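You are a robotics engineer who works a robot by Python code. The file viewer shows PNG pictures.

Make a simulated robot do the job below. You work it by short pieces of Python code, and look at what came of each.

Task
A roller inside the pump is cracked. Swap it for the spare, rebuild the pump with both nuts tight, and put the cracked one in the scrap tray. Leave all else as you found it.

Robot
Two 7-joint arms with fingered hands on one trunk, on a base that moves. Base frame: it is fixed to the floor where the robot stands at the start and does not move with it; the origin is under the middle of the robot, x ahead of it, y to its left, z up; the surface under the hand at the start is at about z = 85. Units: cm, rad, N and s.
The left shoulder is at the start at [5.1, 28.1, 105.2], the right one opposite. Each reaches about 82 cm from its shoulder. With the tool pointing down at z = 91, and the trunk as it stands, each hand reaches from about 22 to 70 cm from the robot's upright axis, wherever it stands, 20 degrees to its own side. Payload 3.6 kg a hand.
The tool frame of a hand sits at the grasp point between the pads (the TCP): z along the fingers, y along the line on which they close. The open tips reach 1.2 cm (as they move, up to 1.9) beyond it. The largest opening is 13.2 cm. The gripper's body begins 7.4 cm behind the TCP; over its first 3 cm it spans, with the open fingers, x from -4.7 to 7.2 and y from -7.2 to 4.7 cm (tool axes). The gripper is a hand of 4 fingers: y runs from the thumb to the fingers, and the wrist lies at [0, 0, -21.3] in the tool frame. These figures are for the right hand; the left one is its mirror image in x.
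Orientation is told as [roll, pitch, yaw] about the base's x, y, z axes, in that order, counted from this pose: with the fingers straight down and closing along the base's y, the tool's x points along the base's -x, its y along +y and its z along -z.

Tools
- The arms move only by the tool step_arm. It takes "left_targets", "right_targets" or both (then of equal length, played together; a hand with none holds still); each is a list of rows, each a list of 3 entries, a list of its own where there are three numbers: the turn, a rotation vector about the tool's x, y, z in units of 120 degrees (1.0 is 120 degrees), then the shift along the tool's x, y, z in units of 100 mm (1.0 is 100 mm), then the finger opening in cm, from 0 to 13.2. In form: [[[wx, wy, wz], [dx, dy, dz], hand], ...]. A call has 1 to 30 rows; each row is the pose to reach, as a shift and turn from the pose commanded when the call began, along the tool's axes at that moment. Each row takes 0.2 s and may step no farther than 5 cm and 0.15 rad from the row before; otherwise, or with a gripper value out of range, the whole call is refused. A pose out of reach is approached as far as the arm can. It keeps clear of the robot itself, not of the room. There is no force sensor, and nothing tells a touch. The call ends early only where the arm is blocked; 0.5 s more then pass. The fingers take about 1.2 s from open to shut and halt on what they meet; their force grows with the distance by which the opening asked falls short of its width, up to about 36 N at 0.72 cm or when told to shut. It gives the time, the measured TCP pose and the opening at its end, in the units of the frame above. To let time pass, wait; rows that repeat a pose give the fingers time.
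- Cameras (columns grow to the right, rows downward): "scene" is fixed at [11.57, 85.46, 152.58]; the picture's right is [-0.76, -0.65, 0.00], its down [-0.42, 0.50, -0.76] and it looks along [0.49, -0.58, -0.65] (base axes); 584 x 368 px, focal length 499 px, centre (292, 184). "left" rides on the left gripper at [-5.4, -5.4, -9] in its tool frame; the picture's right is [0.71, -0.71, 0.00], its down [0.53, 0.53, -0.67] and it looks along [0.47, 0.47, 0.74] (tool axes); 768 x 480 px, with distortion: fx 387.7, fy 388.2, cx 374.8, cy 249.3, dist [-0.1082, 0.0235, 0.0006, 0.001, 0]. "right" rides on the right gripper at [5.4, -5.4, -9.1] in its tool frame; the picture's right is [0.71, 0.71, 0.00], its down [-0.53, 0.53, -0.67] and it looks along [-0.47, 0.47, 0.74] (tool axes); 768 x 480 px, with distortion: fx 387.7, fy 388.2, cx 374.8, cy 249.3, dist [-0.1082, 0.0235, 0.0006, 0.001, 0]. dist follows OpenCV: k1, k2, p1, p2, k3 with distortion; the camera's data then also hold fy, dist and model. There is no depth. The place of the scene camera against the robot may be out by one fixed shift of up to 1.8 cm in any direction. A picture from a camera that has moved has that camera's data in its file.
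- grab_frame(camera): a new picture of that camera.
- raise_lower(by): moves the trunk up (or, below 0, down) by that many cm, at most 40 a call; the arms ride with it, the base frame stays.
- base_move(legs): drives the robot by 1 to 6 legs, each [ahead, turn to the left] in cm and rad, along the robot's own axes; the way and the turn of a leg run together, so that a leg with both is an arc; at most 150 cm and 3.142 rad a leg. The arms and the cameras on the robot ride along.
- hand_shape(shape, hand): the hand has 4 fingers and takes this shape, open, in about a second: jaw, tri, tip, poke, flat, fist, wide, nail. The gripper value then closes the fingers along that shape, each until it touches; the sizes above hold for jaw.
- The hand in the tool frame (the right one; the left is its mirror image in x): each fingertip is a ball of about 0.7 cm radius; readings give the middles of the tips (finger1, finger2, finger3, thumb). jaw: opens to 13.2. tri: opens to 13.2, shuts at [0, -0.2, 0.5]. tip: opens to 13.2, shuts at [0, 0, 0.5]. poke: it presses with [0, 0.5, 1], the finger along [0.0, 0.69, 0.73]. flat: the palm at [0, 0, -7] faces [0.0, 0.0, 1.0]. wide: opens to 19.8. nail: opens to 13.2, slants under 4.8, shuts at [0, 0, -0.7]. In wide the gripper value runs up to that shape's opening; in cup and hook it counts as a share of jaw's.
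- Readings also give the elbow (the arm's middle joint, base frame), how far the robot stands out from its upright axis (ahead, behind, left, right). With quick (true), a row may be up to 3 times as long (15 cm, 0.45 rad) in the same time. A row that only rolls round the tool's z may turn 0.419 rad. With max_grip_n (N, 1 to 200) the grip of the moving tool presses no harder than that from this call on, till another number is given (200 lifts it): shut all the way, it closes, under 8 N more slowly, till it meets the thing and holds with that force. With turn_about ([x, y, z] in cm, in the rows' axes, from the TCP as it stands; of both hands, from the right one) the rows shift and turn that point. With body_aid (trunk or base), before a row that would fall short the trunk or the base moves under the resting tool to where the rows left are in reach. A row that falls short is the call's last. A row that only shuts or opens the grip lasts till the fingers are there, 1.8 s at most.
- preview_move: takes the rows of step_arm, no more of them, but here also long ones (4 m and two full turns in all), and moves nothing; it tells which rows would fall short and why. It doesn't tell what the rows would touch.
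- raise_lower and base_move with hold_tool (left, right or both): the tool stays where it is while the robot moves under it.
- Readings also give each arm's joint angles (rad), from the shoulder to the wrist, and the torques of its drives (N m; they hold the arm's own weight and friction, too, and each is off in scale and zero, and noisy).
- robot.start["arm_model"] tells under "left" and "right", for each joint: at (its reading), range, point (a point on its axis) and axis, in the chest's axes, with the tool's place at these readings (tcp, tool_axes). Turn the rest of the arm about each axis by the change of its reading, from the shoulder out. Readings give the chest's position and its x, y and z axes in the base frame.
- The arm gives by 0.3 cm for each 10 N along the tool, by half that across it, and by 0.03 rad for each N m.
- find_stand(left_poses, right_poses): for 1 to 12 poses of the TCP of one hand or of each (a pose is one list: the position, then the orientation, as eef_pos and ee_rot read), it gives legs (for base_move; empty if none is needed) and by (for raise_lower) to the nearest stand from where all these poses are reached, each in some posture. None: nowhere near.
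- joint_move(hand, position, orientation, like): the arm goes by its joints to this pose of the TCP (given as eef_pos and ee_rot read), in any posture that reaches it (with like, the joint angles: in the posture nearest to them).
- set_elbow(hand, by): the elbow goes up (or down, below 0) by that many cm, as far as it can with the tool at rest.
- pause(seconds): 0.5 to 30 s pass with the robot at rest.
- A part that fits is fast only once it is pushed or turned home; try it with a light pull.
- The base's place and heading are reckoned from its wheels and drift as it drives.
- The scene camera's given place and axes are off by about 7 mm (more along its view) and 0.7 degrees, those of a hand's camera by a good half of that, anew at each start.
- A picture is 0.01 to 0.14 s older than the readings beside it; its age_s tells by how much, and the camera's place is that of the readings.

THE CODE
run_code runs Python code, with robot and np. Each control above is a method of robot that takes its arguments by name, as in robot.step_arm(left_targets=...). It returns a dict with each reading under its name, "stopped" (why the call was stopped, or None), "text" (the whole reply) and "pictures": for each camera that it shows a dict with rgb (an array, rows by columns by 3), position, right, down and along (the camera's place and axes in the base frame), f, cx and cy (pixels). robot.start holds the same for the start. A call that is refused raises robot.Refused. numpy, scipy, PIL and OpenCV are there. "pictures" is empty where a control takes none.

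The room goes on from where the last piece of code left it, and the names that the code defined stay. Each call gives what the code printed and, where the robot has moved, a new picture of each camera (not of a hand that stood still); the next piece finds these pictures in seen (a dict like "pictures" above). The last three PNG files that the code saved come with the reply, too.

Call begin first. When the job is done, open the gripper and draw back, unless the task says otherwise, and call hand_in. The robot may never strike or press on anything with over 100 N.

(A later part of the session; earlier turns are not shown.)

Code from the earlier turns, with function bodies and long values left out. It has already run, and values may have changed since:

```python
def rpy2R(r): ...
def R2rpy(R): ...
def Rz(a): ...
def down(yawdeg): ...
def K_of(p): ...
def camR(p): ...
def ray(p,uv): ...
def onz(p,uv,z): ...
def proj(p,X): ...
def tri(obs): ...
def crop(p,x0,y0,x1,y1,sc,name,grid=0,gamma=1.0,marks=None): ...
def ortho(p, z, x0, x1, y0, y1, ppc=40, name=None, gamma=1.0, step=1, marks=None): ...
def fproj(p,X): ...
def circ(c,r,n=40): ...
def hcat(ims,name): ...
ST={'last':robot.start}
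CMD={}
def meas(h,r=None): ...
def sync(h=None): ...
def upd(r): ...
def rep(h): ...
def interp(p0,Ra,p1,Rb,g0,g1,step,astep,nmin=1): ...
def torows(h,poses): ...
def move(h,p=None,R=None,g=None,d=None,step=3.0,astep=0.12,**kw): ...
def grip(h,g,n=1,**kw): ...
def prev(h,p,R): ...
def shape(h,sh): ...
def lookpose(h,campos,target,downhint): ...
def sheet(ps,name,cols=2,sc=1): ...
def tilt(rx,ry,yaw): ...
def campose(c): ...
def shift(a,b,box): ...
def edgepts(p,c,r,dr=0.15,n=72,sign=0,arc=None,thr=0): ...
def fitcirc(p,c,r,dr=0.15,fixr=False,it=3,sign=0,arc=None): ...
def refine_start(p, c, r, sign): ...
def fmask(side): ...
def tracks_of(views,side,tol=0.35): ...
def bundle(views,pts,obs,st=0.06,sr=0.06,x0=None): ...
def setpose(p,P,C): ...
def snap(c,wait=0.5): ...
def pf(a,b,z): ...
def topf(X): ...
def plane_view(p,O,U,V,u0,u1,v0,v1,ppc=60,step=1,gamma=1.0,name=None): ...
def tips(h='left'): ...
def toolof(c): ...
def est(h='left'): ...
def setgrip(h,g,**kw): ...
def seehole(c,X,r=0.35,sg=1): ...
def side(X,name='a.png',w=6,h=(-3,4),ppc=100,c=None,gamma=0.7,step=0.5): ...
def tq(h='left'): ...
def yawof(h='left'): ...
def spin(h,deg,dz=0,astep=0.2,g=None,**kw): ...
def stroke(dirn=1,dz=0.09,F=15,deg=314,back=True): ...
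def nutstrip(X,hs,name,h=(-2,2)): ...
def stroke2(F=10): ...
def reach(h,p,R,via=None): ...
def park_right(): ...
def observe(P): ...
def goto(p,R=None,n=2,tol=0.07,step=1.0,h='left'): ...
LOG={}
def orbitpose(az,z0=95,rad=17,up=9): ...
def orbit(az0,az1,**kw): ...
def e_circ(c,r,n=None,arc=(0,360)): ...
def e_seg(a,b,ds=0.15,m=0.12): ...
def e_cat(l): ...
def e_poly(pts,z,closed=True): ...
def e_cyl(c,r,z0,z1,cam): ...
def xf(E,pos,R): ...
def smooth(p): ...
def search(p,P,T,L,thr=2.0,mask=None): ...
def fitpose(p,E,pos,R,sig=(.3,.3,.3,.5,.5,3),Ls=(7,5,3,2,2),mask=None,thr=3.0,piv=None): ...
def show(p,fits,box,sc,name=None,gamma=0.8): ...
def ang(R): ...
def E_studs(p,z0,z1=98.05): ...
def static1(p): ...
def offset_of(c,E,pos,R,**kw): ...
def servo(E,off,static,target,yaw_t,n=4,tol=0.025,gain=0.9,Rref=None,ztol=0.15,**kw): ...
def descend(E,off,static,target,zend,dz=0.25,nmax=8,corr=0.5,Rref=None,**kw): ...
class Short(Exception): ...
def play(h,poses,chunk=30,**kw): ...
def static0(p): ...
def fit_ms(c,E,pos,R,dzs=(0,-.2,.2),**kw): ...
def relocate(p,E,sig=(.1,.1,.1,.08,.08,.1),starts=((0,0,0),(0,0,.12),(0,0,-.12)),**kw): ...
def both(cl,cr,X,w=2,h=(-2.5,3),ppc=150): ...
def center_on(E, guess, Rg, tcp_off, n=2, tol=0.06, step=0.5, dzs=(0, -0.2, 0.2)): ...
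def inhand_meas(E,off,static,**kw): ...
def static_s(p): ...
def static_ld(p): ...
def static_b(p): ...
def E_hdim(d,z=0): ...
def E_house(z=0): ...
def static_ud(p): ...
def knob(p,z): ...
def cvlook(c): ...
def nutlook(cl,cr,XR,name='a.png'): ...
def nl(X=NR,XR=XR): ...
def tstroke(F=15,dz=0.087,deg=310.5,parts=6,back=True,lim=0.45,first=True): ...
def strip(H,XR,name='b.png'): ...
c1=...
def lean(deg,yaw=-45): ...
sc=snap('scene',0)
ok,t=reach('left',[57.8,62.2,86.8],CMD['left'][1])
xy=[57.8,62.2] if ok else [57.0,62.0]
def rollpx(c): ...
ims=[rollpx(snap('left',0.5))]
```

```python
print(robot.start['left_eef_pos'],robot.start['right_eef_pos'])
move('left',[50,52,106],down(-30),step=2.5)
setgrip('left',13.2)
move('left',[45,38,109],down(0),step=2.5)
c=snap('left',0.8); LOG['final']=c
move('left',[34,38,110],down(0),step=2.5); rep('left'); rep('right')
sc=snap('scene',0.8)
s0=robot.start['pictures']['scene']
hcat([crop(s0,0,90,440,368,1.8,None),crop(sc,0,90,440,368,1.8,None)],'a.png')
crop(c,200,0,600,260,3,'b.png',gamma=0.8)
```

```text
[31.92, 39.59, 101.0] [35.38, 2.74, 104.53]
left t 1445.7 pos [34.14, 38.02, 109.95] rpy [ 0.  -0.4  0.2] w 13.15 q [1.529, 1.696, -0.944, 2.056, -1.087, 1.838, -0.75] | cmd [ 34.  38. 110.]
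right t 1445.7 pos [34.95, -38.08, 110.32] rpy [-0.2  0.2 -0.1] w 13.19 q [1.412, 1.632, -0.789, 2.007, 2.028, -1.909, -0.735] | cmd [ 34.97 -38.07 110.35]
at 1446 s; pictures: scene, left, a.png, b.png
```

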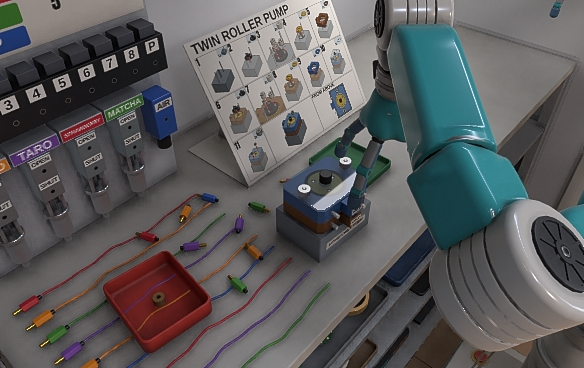

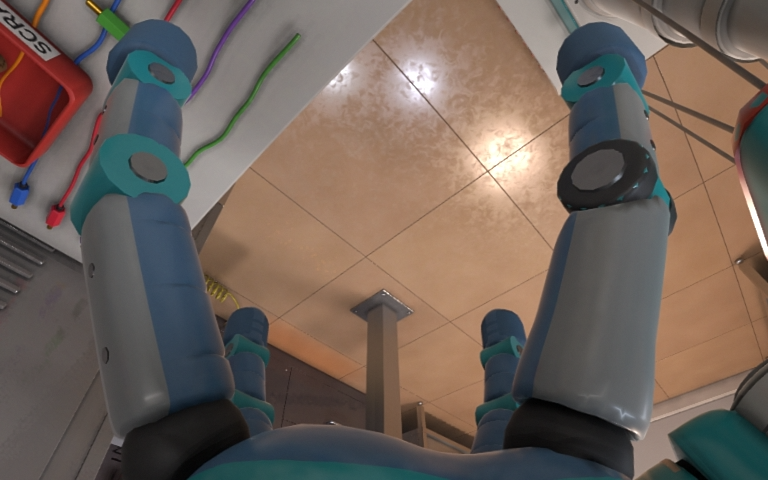

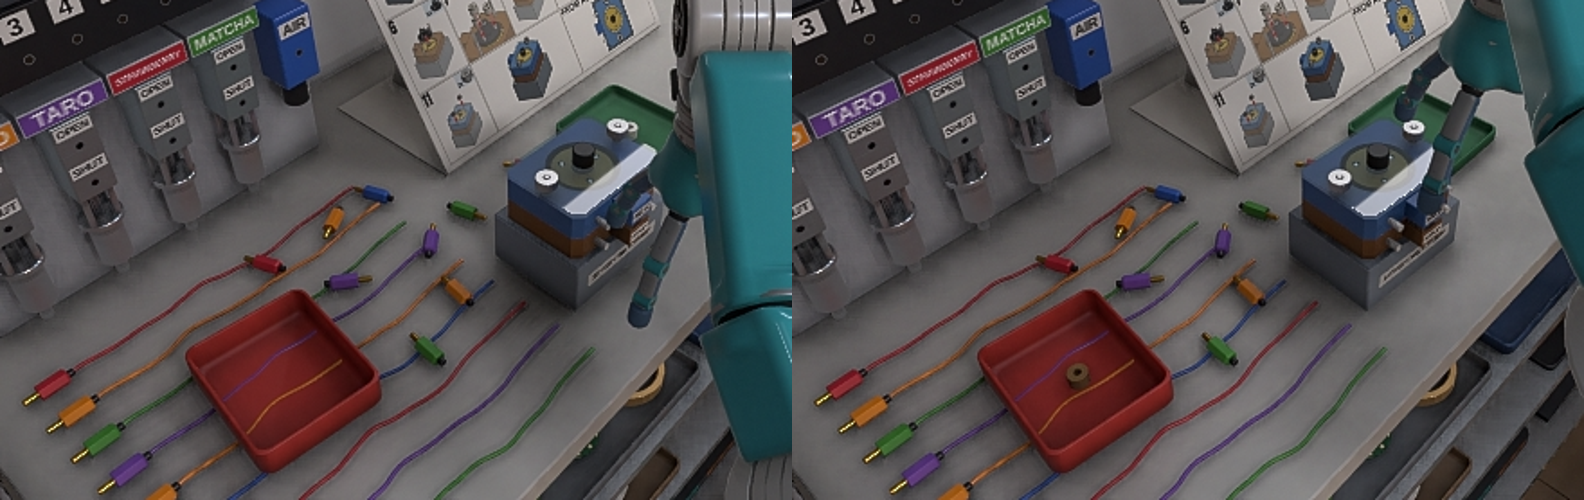

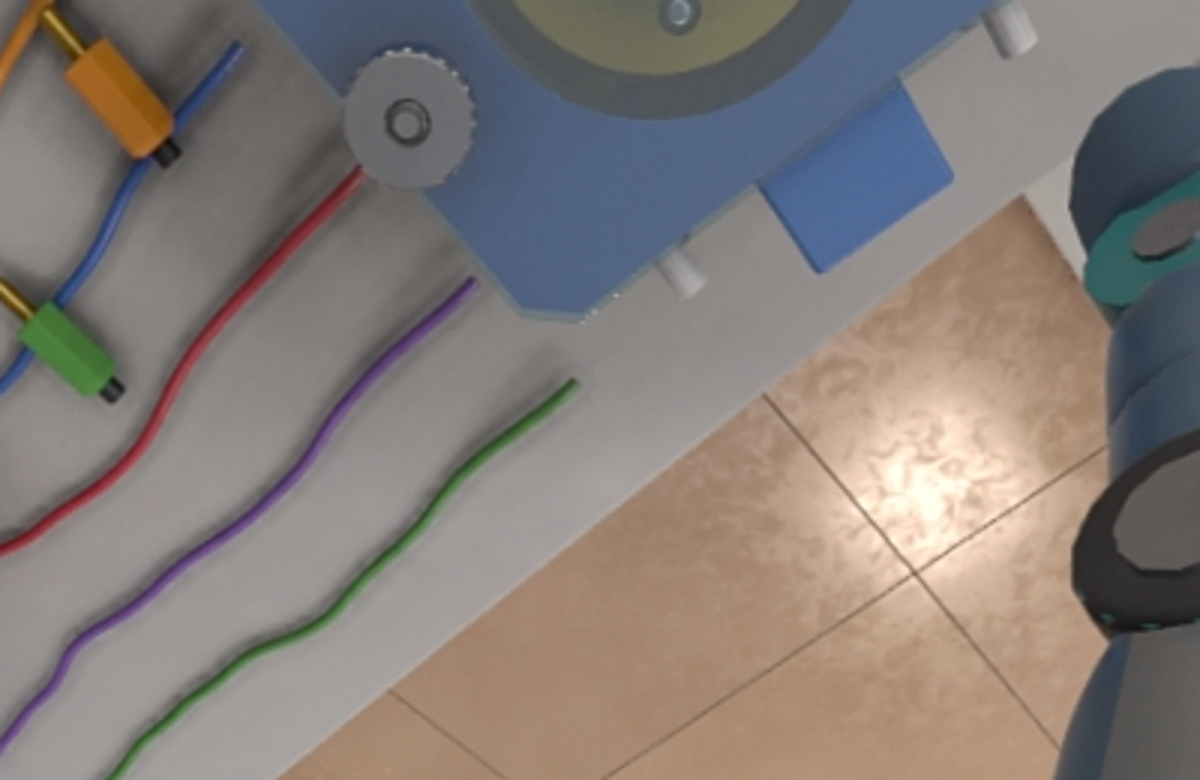

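Request:
hand_in()

```text
Handed in.
```

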